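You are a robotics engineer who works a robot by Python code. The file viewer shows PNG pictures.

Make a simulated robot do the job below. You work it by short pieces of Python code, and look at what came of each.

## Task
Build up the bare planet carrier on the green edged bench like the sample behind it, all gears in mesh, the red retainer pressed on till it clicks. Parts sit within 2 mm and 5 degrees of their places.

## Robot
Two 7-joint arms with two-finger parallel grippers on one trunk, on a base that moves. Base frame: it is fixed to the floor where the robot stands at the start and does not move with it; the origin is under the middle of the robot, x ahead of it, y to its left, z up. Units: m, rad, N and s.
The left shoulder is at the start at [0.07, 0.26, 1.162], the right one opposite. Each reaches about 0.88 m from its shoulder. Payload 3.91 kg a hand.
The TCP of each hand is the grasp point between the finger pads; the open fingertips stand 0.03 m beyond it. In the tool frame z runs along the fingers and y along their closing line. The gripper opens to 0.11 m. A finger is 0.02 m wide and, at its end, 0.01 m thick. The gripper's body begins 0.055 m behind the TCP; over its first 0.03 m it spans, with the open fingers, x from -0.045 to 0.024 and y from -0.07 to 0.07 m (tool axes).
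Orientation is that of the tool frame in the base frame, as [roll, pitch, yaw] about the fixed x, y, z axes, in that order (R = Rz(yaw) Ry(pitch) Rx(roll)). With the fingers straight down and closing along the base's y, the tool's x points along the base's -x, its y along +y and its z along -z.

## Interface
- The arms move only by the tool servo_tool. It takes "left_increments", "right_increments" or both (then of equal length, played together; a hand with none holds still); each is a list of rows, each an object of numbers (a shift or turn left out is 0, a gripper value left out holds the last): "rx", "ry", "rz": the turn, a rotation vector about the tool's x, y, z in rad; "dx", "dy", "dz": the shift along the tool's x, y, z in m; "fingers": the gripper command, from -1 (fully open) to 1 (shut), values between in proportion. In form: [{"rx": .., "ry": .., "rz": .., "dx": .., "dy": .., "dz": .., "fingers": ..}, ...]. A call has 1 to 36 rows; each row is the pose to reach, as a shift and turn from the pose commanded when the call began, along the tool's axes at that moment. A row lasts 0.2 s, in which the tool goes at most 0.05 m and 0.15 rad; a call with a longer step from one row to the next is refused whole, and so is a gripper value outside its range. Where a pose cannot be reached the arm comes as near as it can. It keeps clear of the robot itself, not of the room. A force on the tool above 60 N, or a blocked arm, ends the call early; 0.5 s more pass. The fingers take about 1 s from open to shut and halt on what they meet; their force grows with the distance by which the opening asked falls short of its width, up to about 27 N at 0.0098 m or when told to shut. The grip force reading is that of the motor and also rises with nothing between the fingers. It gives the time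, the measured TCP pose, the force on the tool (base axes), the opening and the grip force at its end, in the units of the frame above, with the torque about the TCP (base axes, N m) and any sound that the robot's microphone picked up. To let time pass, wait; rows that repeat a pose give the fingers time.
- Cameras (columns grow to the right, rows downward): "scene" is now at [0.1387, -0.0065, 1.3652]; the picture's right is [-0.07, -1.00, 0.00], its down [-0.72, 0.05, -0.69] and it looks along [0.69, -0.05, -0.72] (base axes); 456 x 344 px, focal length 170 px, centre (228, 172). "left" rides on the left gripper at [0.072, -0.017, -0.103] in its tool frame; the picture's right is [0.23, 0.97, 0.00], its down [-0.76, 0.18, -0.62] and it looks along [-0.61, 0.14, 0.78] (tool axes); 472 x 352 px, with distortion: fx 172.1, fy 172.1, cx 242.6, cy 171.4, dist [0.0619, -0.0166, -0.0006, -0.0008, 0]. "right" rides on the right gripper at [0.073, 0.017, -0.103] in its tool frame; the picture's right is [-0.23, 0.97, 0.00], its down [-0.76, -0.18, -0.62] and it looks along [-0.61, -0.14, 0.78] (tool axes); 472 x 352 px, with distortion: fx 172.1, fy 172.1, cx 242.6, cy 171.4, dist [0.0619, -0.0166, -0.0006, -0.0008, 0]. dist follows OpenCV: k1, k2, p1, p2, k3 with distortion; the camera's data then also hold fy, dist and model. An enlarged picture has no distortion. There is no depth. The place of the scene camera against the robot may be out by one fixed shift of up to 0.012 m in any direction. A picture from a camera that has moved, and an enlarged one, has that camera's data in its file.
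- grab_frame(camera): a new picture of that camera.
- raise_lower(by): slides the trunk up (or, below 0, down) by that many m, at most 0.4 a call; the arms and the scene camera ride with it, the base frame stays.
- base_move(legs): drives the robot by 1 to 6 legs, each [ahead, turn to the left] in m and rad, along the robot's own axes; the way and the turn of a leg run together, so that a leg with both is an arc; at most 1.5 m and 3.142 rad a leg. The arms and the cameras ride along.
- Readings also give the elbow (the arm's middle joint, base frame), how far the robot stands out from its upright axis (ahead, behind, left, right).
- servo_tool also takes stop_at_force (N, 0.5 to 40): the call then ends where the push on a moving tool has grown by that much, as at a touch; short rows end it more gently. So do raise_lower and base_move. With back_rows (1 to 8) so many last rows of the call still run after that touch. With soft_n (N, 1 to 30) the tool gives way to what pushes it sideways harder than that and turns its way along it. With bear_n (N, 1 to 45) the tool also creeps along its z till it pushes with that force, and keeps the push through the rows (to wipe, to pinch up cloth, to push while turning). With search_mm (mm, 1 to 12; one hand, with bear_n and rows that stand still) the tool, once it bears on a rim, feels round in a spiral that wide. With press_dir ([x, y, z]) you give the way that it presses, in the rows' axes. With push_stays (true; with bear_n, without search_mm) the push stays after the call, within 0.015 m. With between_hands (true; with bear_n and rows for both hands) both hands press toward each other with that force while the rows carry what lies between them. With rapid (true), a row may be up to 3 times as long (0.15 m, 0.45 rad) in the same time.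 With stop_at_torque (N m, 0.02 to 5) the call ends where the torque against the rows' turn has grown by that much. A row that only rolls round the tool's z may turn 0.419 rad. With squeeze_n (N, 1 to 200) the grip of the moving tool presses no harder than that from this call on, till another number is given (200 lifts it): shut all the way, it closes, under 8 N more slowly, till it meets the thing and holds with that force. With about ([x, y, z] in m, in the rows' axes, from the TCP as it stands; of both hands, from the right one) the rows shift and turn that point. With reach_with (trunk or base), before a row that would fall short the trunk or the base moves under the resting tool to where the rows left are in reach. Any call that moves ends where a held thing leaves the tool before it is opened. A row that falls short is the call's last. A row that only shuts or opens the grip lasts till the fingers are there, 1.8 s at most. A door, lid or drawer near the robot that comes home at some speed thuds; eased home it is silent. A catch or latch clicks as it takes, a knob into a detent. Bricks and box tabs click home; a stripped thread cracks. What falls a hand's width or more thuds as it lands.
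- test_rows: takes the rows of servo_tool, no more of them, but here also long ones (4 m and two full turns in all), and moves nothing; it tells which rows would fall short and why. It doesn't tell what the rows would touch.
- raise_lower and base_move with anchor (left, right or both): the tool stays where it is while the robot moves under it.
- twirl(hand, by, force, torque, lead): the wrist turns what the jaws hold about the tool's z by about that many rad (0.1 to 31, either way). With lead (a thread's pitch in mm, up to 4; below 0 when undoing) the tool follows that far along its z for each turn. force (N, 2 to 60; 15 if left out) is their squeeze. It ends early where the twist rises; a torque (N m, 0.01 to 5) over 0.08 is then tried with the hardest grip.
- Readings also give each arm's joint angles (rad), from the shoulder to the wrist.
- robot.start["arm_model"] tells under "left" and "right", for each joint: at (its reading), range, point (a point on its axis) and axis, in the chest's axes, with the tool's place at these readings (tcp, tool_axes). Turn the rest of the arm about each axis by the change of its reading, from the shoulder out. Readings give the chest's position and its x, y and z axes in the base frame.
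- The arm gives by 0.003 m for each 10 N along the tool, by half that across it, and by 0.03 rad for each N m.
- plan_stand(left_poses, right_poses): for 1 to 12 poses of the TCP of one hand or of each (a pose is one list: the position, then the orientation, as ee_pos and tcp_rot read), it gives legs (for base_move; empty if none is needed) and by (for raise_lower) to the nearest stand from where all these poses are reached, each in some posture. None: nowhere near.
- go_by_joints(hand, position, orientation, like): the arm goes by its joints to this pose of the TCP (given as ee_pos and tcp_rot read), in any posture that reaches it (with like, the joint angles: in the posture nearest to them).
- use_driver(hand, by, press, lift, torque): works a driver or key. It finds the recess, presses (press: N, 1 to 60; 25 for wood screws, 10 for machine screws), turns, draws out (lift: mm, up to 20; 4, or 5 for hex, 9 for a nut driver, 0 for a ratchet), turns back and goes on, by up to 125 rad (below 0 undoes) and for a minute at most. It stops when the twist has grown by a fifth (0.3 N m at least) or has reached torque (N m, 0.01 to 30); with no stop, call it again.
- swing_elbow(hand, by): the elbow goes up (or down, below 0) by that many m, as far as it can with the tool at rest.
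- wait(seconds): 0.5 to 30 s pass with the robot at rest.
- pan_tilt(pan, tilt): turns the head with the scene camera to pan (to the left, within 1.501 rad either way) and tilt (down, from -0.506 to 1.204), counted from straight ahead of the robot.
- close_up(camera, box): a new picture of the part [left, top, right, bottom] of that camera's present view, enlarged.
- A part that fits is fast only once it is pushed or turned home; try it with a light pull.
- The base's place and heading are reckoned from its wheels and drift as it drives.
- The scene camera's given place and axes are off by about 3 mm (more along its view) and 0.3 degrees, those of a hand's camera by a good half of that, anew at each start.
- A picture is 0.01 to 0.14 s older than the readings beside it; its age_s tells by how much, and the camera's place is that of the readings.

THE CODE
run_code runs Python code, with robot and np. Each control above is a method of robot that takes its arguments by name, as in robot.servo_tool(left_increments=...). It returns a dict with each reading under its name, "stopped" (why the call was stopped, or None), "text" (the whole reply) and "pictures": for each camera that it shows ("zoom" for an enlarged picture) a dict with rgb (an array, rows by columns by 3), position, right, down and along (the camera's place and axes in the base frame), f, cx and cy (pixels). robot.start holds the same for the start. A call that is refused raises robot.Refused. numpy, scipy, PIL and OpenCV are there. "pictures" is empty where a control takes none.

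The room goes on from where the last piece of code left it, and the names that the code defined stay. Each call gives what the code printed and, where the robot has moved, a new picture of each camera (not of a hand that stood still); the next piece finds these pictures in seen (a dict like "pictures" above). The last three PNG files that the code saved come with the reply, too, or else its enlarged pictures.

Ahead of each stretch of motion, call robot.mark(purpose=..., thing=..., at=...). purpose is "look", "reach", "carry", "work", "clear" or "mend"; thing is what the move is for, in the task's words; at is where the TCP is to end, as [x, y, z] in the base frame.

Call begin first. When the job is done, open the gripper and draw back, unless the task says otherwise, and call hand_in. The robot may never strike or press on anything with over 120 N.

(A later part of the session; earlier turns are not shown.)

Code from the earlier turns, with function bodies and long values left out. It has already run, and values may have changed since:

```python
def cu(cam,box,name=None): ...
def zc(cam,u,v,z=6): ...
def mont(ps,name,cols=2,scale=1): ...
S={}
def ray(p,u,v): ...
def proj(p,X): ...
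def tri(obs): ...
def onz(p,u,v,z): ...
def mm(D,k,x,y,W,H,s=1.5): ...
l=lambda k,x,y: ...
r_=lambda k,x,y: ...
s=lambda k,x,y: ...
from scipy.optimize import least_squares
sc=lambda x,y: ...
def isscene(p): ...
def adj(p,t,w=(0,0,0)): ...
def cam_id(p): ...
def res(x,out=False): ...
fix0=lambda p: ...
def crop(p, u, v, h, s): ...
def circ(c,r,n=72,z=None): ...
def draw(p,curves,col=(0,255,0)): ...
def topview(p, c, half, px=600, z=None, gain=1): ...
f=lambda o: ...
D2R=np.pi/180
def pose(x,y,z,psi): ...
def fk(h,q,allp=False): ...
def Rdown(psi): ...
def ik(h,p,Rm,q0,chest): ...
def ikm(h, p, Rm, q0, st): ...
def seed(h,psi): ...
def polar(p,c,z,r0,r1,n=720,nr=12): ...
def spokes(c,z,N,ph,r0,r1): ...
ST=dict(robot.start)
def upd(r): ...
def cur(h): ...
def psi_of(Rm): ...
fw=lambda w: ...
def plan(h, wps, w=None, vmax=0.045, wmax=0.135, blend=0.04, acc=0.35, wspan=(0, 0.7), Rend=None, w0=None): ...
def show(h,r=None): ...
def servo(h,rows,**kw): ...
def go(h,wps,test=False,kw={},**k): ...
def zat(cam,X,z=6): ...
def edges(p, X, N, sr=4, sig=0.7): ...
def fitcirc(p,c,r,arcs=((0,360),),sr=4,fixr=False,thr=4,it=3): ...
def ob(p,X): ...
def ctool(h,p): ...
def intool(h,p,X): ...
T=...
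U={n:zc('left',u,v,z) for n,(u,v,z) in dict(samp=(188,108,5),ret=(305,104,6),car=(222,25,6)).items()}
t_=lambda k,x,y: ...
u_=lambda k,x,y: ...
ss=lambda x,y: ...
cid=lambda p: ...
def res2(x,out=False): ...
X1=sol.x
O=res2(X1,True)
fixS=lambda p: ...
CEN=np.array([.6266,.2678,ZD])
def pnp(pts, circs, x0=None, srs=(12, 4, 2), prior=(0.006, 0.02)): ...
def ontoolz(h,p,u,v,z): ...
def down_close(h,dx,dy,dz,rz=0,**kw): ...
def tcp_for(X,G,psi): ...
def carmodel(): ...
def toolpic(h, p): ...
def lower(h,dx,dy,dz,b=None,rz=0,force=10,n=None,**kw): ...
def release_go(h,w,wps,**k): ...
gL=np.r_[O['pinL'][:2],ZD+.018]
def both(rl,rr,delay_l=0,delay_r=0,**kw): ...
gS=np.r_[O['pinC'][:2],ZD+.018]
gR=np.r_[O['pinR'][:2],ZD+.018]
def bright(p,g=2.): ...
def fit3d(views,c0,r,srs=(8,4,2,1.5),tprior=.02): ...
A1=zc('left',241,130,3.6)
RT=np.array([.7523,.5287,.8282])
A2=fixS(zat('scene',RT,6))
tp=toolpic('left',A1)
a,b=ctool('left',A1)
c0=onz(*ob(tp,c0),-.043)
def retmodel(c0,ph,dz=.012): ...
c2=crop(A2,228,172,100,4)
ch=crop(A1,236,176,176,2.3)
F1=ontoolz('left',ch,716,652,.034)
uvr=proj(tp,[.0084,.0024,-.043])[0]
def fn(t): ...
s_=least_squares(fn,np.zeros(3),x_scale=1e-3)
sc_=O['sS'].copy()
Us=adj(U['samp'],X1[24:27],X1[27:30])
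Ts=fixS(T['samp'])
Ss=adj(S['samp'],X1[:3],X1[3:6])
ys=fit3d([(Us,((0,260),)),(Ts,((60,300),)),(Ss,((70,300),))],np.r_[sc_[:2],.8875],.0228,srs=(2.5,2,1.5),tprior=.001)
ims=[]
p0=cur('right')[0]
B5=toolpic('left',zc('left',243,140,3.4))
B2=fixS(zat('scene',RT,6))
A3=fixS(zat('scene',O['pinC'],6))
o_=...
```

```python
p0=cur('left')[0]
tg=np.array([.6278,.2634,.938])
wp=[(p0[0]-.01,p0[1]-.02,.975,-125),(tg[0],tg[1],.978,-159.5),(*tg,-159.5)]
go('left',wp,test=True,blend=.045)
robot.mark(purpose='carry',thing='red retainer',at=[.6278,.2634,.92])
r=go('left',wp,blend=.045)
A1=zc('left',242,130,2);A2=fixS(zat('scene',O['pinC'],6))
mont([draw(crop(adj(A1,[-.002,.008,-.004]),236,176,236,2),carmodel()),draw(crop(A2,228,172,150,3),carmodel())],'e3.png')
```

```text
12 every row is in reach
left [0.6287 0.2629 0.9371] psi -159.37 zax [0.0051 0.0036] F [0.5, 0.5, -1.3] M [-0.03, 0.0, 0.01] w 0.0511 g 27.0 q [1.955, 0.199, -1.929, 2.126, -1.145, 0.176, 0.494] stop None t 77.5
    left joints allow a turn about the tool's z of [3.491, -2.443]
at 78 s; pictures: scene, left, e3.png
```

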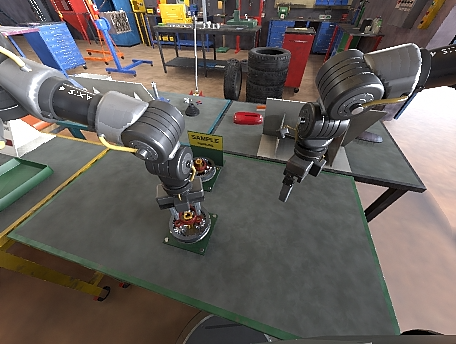

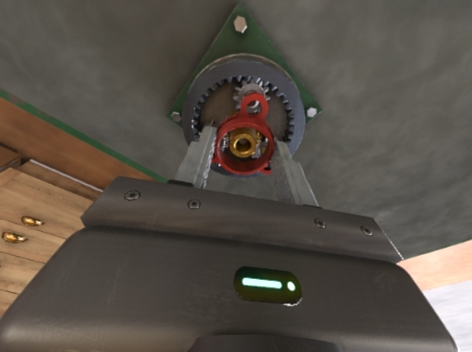

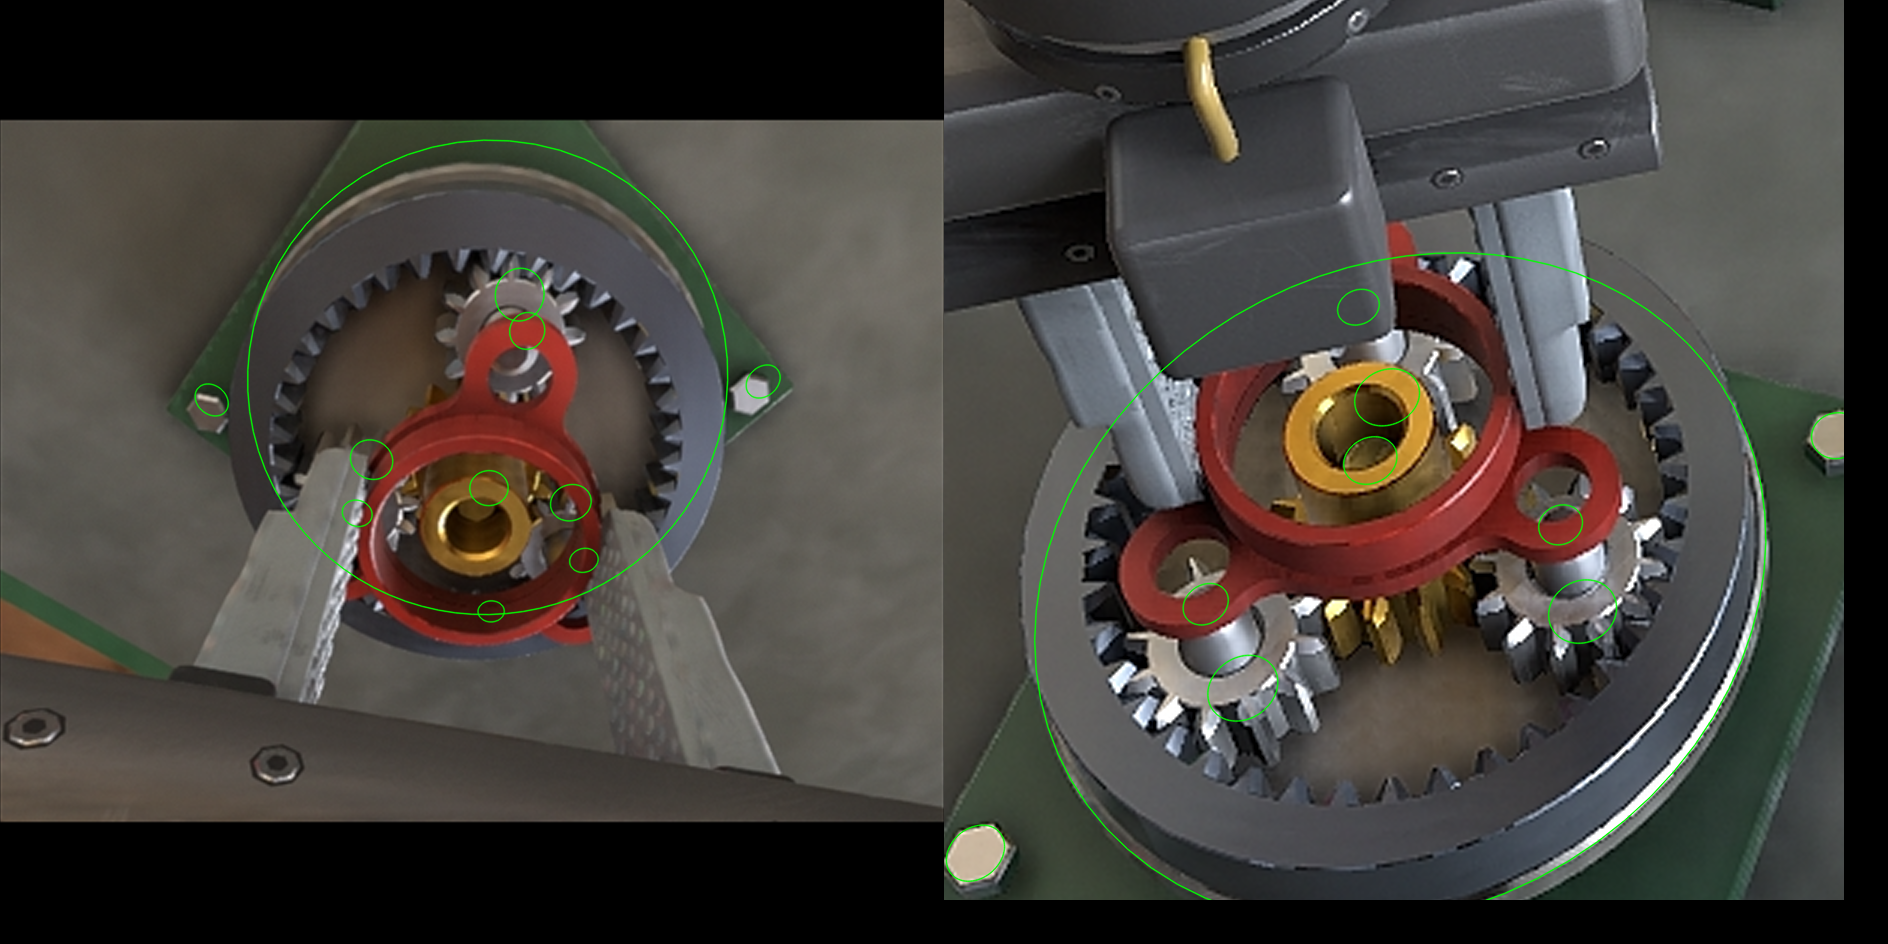

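```python
c1=crop(A1,236,176,236,2);A5=zc('left',243,113,2.7);A6=zc('left',246,133,3.8)
hub=fitcirc(A2,np.r_[O['pinC'][:2],.9],.0123,sr=2,arcs=((-100,120),));print(hub)
x=pnp([(c1,206,413,O['bFL']),(c1,753,396,O['bBR']),(c1,475,526,hub[0]),(c1,514,353,O['pinF'])],[(A5,np.array([.6267,.2677,.8697]),.0628,((-90,130),)),(A6,hub[0],.0083,((0,360),))],srs=(3,2),prior=(.006,.005))
q=adj(A6,x[:3],x[3:]);a,b=ctool('left',q);print(a,b[:,2],psi_of(b))
g0=a+b@[-.0057,.0023,.0251];print(g0)
y=fit3d([(q,((0,360),)),(A2,((95,350),))],g0,.0224,srs=(3,2,1.5),tprior=.005);g=y[:3]
zl=g[2]-.0112
for k,p_,an in(('pinF',q,20.6),('pinL',A2,140.6),('pinR',A2,-99.4)):
    o_=fitcirc(p_,np.r_[g[:2]+.0343*np.array([np.cos(an*D2R),np.sin(an*D2R)]),zl],.0063,sr=3);d=o_[0]-g
    print(k,o_,'to pin',(O[k]-o_[0]),np.degrees(np.arctan2(d[1],d[0])).round(2),np.hypot(*d[:2]).round(4))
print('tool move',b.T@((CEN-g)*[1,1,0]),g[2]-.8878)
cs=retmodel(g,20.6,.0112)
mont([draw(crop(q,236,176,176,2.3),cs),draw(crop(A2,228,172,110,3.6),cs)],'e2.png')
```

```text
(array([0.6262, 0.2676, 0.9   ]), 0.01225, 0.03, 74)
pnp [ 0.0025  0.0061 -0.0041  0.0093 -0.0026  0.001 ] pt res [-0.2  0.6 -1.5  1.6  0.1  4.3 -2.5 -3.2] edges 99 rms 1.01
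[0.631  0.2708 0.9347] [ 0.0063  0.0133 -0.9999] -159.43182543953878
[0.6266 0.267  0.9095]
fit3d [ 0.6265  0.2669  0.9092  0.0037 -0.0013] [179, 118] 0.31
pinF (array([0.6583, 0.2784, 0.898 ]), 0.00642, 0.14, 114) to pin [ 0.0004  0.0016 -0.0151] 19.76 0.0338
pinL (array([0.6004, 0.2891, 0.898 ]), 0.00643, 0.24, 116) to pin [-0.0002  0.0005 -0.0152] 139.67 0.0342
pinR (array([0.6201, 0.2332, 0.898 ]), 0.00647, 0.22, 120) to pin [ 0.0009  0.0006 -0.0148] -100.72 0.0343
tool move [ 0.0004 -0.0008  0.    ] 0.021357515806163963
at 78 s; pictures: e2.png
```

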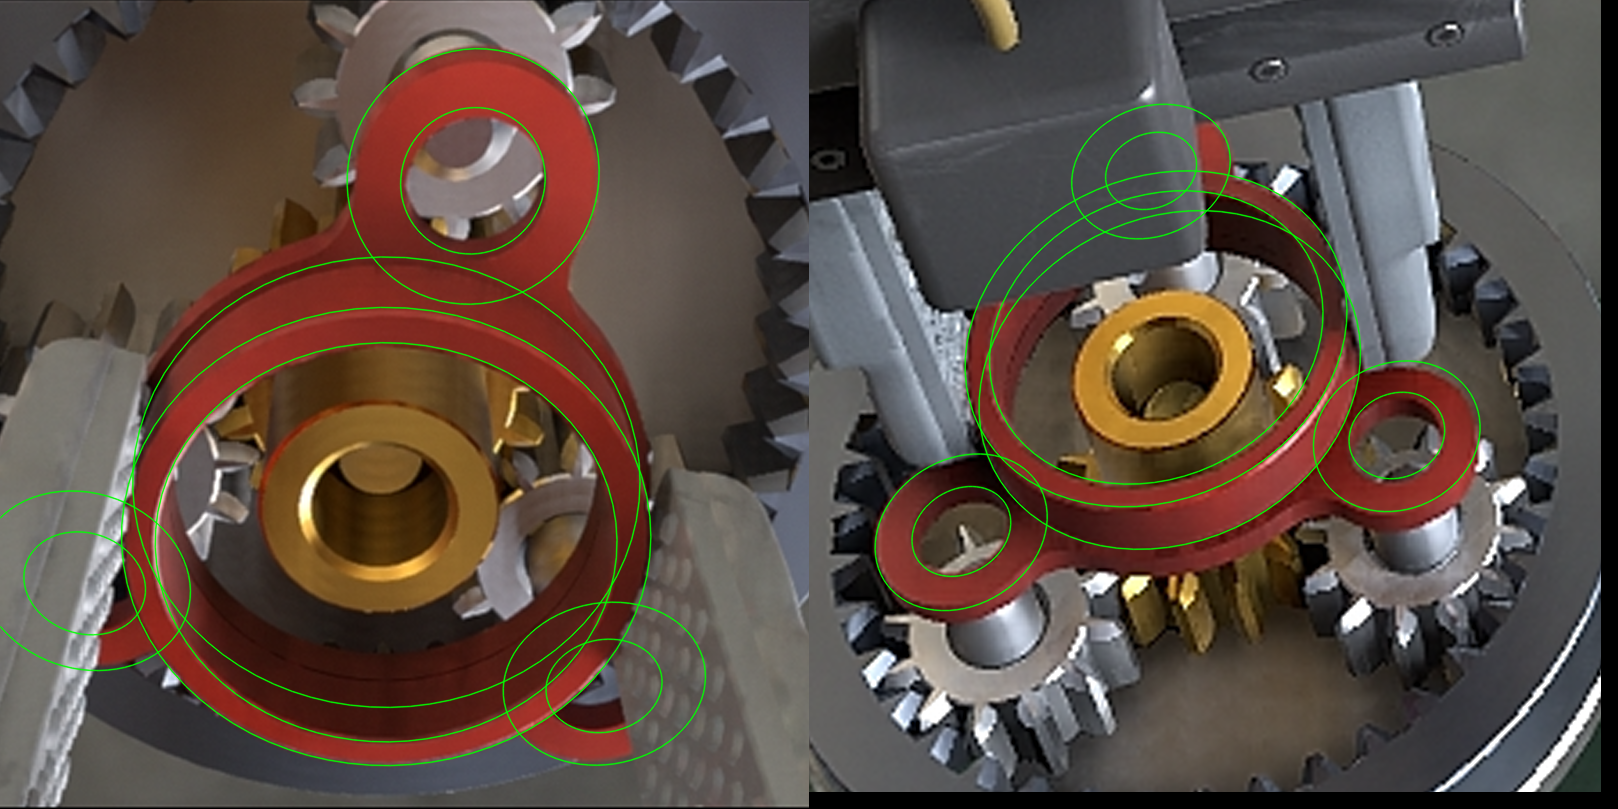

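```python
r=lower('left',.0003,-.0007,.0225,b,rz=-.017,force=8,n=7)
print(r['text'])
def look_ret(z0):
    global A2,A5,A6,x,q,a,b,g
    A2=fixS(zat('scene',O['pinC'],6));A5=zc('left',243,120,2.5);A6=zc('left',246,135,3.6)
    x=pnp([],[(A5,np.array([.6267,.2677,.8697]),.0628,((-80,120),)),(A6,hub[0],.0083,((0,360),)),(A6,O['pinF'],.0036,((0,360),))],x0=x,srs=(8,4,2),prior=(.006,.005))
    q=adj(A6,x[:3],x[3:]);a,b=ctool('left',q);print(a,b[:,2],psi_of(b),'collar by grip',a+b@[-.0057,.0023,.0251])
    y=fit3d([(q,((0,360),)),(A2,((130,330),))],np.r_[CEN[:2],z0],.0224,srs=(6,3,2,1.5),tprior=.02);g=y[:3]
    cs=retmodel(np.r_[CEN[:2],.8878],20.6,.0112)
    mont([draw(crop(q,236,176,176,2.3),cs[:2]),draw(crop(A2,228,172,110,3.6),cs[:2])],'e2.png')
look_ret(.9092-(.9371-ST['left_ee_pos'][2]))
```

```text
left [0.628  0.2649 0.9172] psi -158.40 zax [0.0035 0.002 ] F [-1.6, -0.6, -1.9] M [-0.09, -0.11, 0.03] w 0.0511 g 27.6 q [1.922, 0.188, -1.967, 2.119, -1.121, 0.127, 0.503] stop stopped in row 7 (left hand): the force on the tool changed by as much as was asked; the commanded pose now lies on the row's line, as far along as the tool got t 79.7
    left joints allow a turn about the tool's z of [3.491, -2.443]
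    heard snap
    stopped in row 7 (left hand) the force on the tool changed by as much as was asked; the commanded pose now lies on the row's line, as far along as the tool got
time_s: 79.7
left_ee_pos: [0.628, 0.2649, 0.9172]
left_tcp_rot: [-3.141, -0.004, 0.377]
left_contact_force: [-1.6, -0.6, -1.9]
left_moment: [-0.09, -0.11, 0.03]
left_grip_width: 0.0511
left_grasp_force: 27.6
left_joint angles: [1.922, 0.188, -1.967, 2.119, -1.121, 0.127, 0.503]
left_elbow: [0.6004, 0.477, 1.2843]
right_ee_pos: [0.7205, -0.0393, 0.9971]
right_tcp_rot: [3.137, -0.003, 0.964]
right_contact_force: [-0.5, 1.0, -0.5]
right_moment: [-0.03, 0.03, -0.01]
right_grip_width: 0.1097
right_grasp_force: 0.0
right_joint angles: [2.138, 0.567, -2.025, 2.149, -1.204, 0.321, -0.812]
right_elbow: [0.6748, -0.2635, 1.3265]
left joints allow a turn about the tool's z of: [3.491, -2.443]
trunk travel left (down, up): [-0.673, 0.267]
robot x, y, heading: [0.2455, 0.0991, 0.197]
stands out: [0.539, 0.284, 0.379, 0.516]
chest position: [0.239, 0.0995, 1.1618]
chest axes: [[0.9817, 0.1902, -0.0001], [-0.1902, 0.9817, 0.0], [0.0001, 0.0001, 1.0]]
head pan, tilt: [-0.073, 0.805]
heard: snap
stopped in row 7 (left hand): the force on the tool changed by as much as was asked; the commanded pose now lies on the row's line, as far along as the tool got
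pnp [ 0.0015  0.0059 -0.0033  0.0219  0.0019  0.0131] pt res [] edges 107 rms 0.99
[0.6316 0.271  0.9131] [ 0.0002  0.0239 -0.9997] -157.77854718532146 collar by grip [0.6272 0.2673 0.8879]
fit3d [ 0.6264  0.2671  0.8867 -0.0473  0.0123] [171, 100] 0.28
at 80 s; pictures: scene, left, e2.png
```

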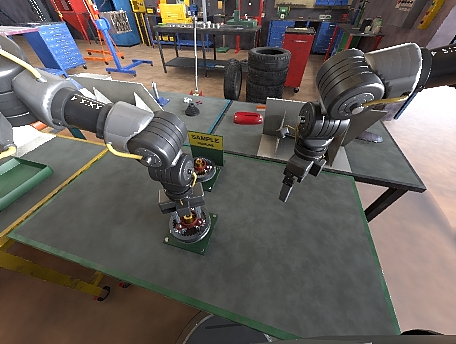

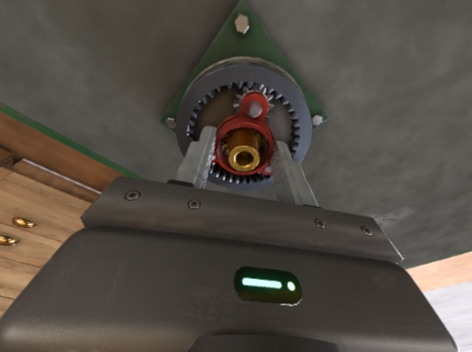

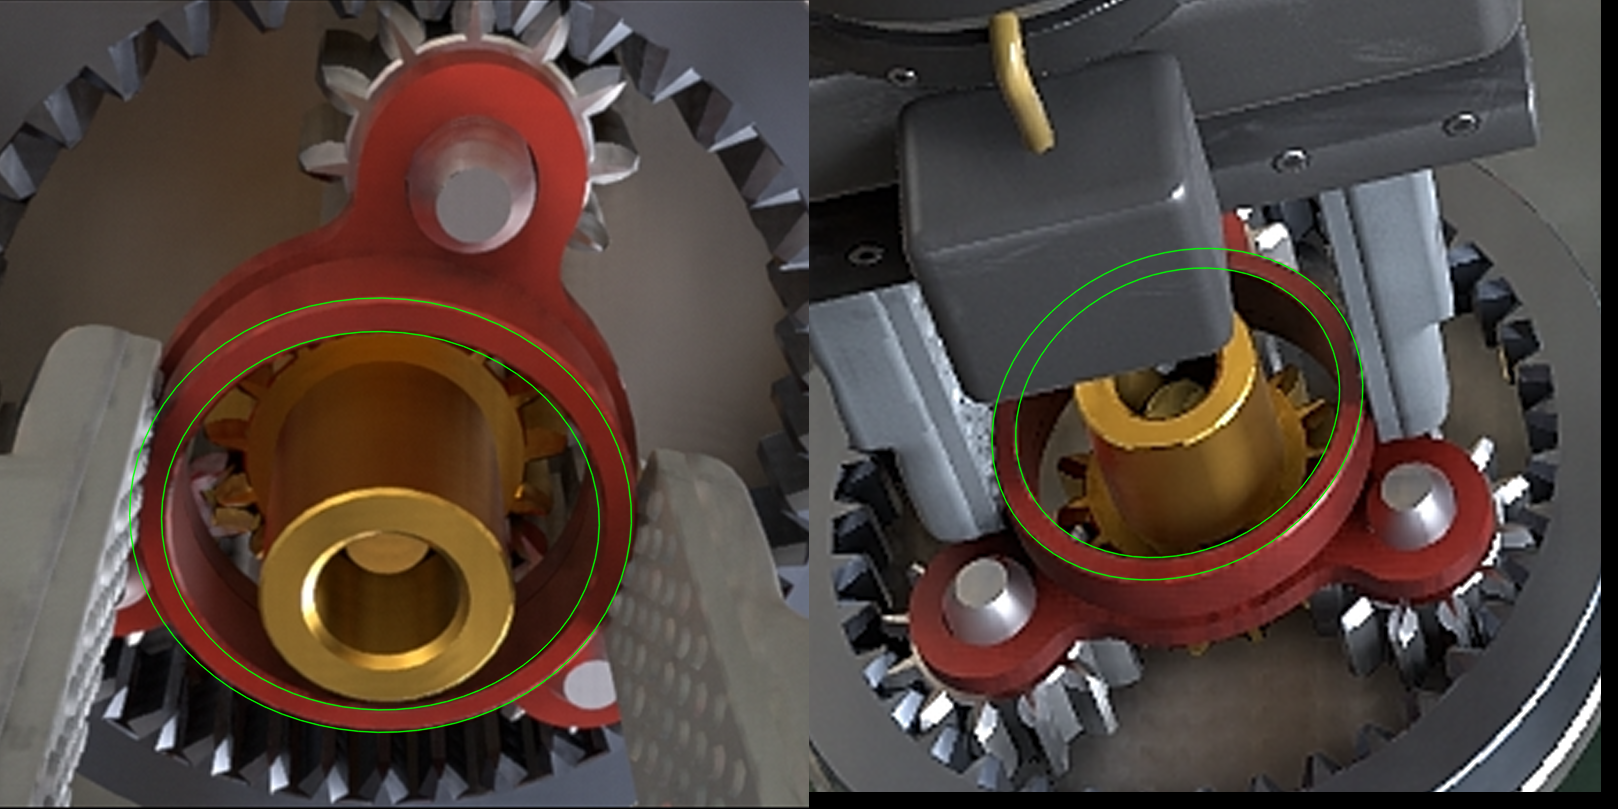

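```python
robot.mark(purpose='work',thing='red retainer',at=[.628,.2649,.9175])
r=servo('left',[dict(dz=-.0008),dict(dz=-.0016)],stop_at_force=7)
look_ret(.8878)
```

```text
left [0.628  0.2649 0.9172] psi -158.40 zax [0.0035 0.002 ] F [-1.5, 1.7, -6.1] M [-0.05, -0.05, -0.02] w 0.0511 g 26.8 q [1.922, 0.188, -1.967, 2.119, -1.121, 0.127, 0.504] stop None t 80.5
    left joints allow a turn about the tool's z of [3.491, -2.443]
pnp [ 0.0016  0.0072 -0.0034  0.0084  0.     -0.0016] pt res [] edges 122 rms 0.85
[0.6312 0.2718 0.9135] [ 0.002   0.0103 -0.9999] -158.61292349624284 collar by grip [0.6268 0.2678 0.8883]
fit3d [0.6263 0.2677 0.8864 0.0222 0.0401] [144, 97] 0.29
at 80 s; pictures: scene, e2.png
```

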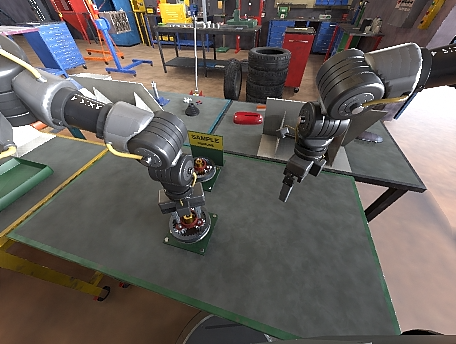

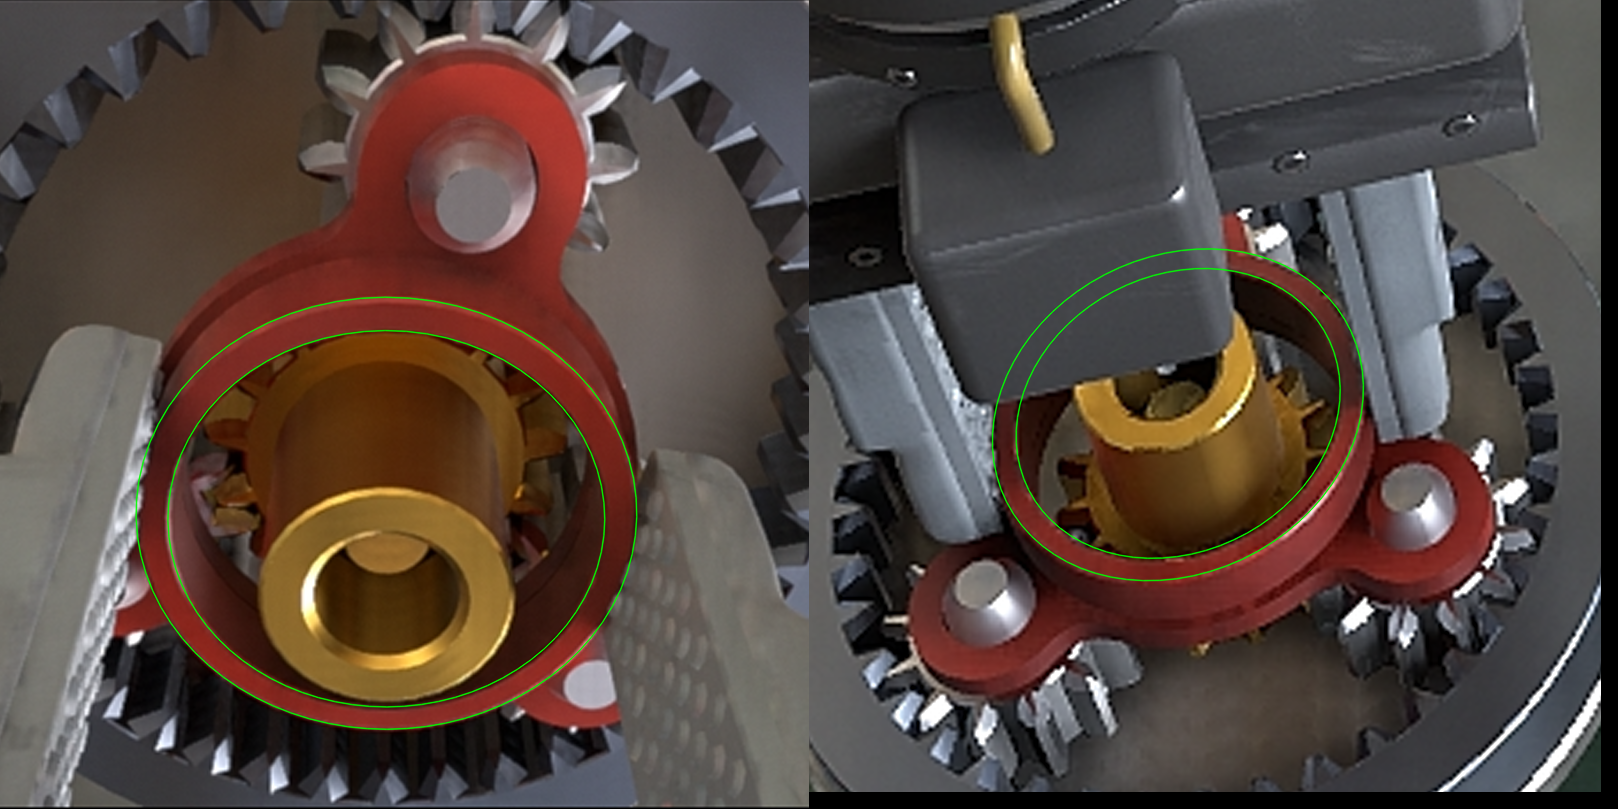

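```python
p0=cur('left')[0]
robot.mark(purpose='clear',thing='red retainer',at=[.63,.43,1.04])
r=servo('left',[dict(fingers=fw(.066))])
r=go('left',[(p0[0],p0[1],1.0,-158.4),(.63,.43,1.04,-158.4)],w=.11,wspan=(.3,1))
E1=fixS(zat('scene',O['pinC']-[0,0,.015],6));E2=fixS(zat('scene',O['sS']-[0,0,.03],6))
def chk(p,c0):
    for n,z,r_c,arcs in(('ring',.8697,.0628,((0,360),)),('collar',.8878,.0226,((70,340),)),('hub',.9002,.0123,((0,360),))):
        o=fitcirc(p,np.r_[c0[:2],z],r_c,sr=2.5,arcs=arcs);print(n,((o[0]-np.r_[c0[:2],z])*1000).round(2),o[1:])
    for an in(140.6,-99.4):
        k=np.r_[c0[:2]+.0343*np.array([np.cos(an*D2R),np.sin(an*D2R)]),.8829]
        o=fitcirc(p,k,.0036,sr=2);o2=fitcirc(p,k-[0,0,.0063],.011,sr=2,arcs=((an-100,an+100),));print('pin',((o[0]-k)*1000).round(2),'lug',((o2[0]-k)*1000).round(2))
chk(E1,CEN);chk(E2,ys)
mont([crop(E1,228,172,140,2.8),crop(E2,228,172,112,3.5),topview(bright(E1,1.4),gS,.068,784)],'e2.png')
```

```text
left [0.6285 0.2647 0.9171] psi -158.40 zax [0.0039 0.0009] F [0.4, 0.5, -0.4] M [-0.02, 0.02, 0.0] w 0.066 g 0.0 q [1.922, 0.188, -1.967, 2.117, -1.121, 0.127, 0.501] stop None t 81.4
    left_mean force [-0.31, 0.34, -0.14]
    right_mean force [-0.18, 0.24, 0.08]
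    left joints allow a turn about the tool's z of [3.491, -2.443]
left [0.6308 0.4315 1.0416] psi -158.63 zax [-0.0016 -0.0013] F [0.3, -0.1, -0.4] M [-0.04, -0.03, 0.03] w 0.1099 g 0.1 q [2.272, 0.614, -2.066, 2.124, -1.223, 0.447, 0.058] stop None t 83.4
    left joints allow a turn about the tool's z of [2.967, -2.967]
ring [ 0.15 -0.34  0.  ] (0.06289, 0.25, 120)
collar [-0.08 -0.23  0.  ] (0.02297, 0.04, 89)
hub [-0.45 -0.4   0.  ] (0.01246, 0.25, 120)
pin [-0.16 -0.4   0.  ] lug [-0.05 -0.1  -6.3 ]
pin [-0.08 -0.22  0.  ] lug [-0.06 -0.23 -6.3 ]
ring [1.26 0.72 0.  ] (0.06268, 0.18, 120)
collar [-0.55 -0.21  0.  ] (0.02281, 0.21, 90)
hub [-1.2  -0.34  0.  ] (0.0127, 0.22, 120)
pin [-0.61 -0.31  0.  ] lug [-0.27  0.09 -6.3 ]
pin [-0.51 -0.02  0.  ] lug [-0.14 -0.06 -6.3 ]
at 83 s; pictures: scene, left, e2.png
```

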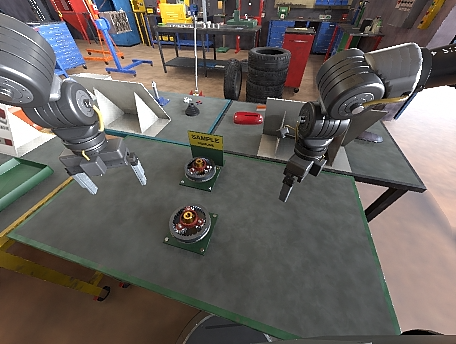

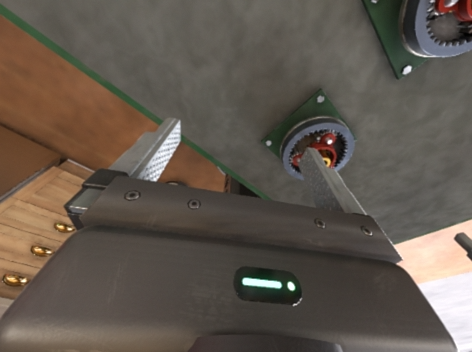

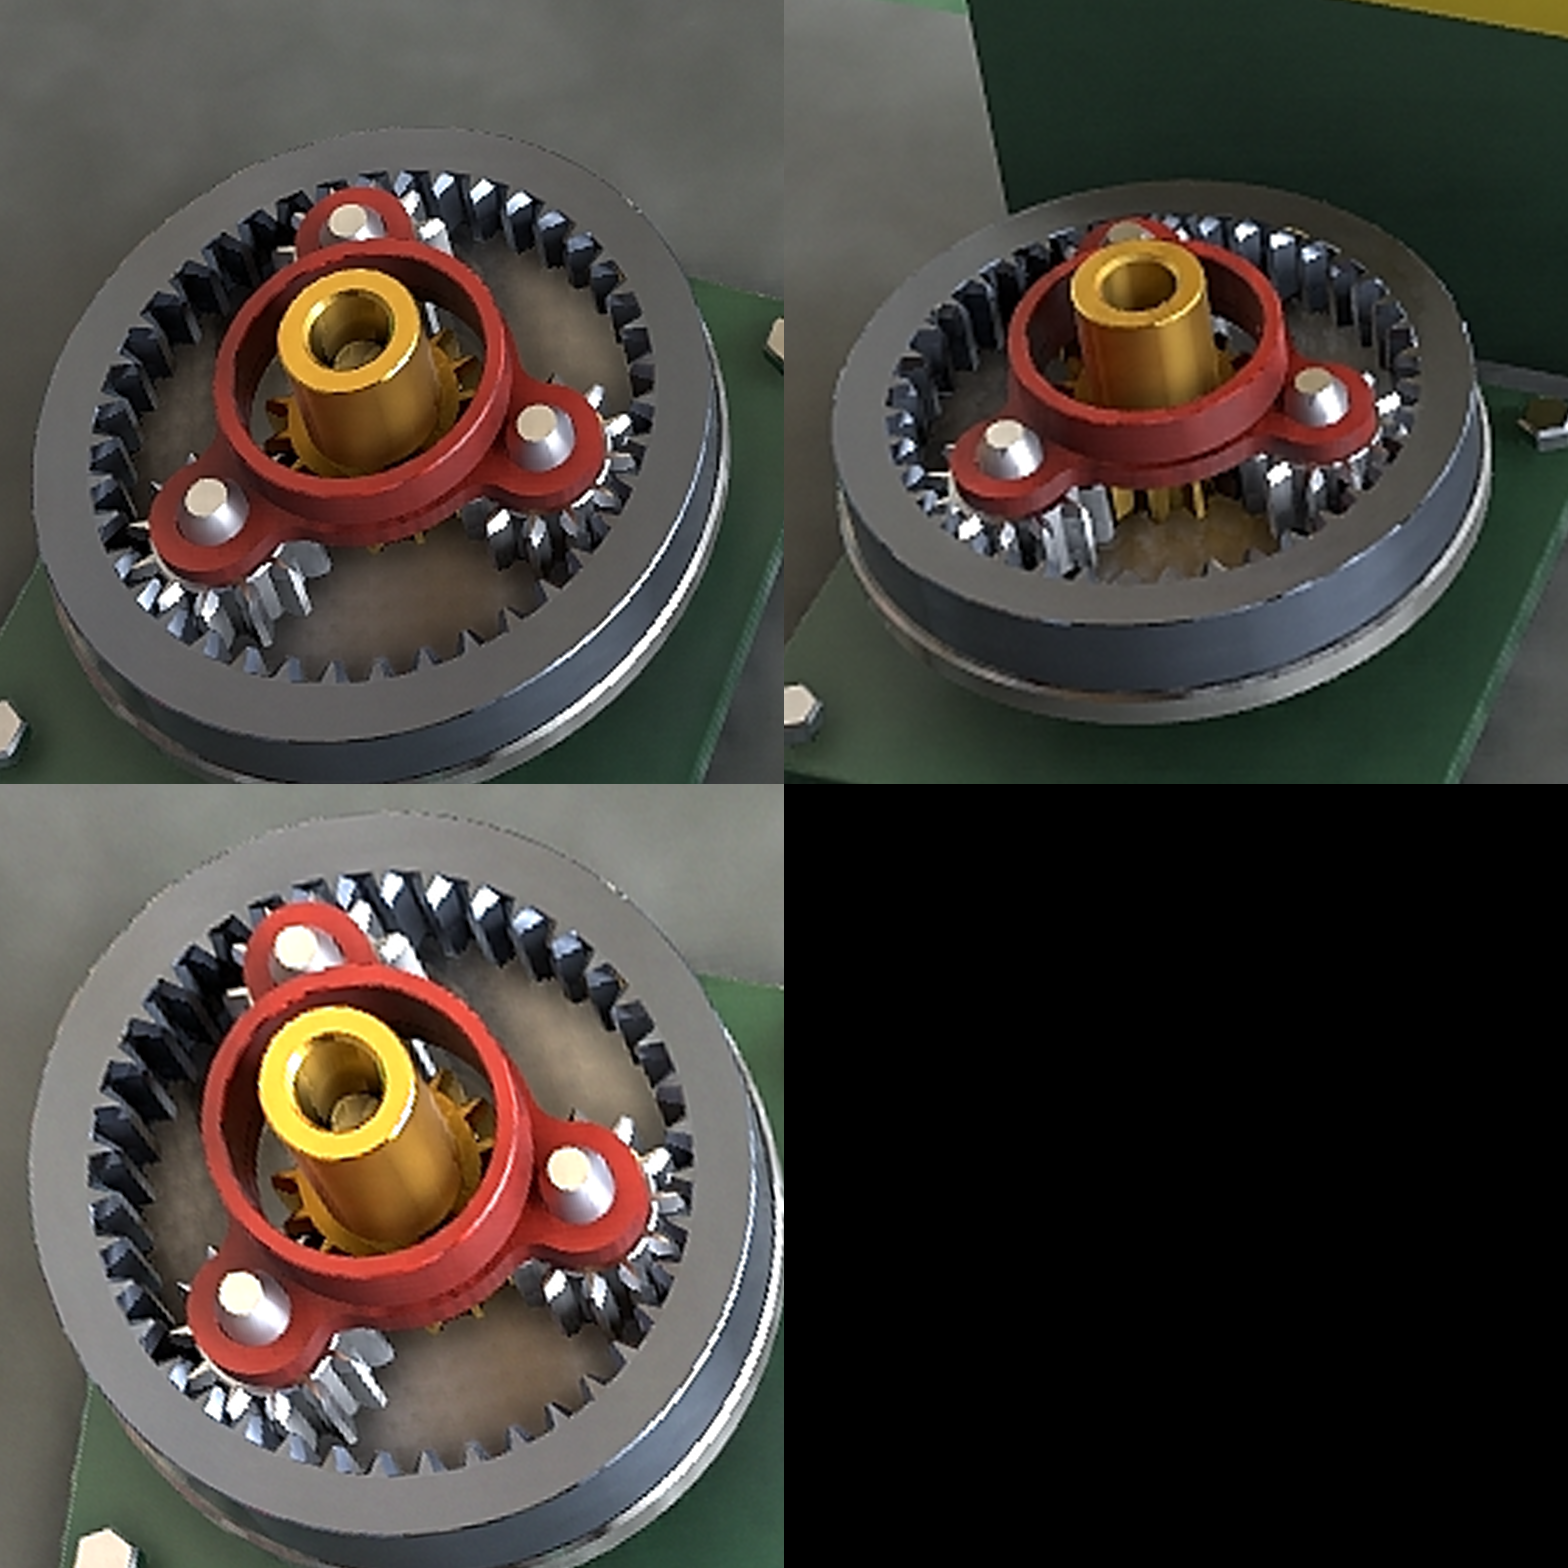

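Request:
hand_in()

```text
Handed in.
```

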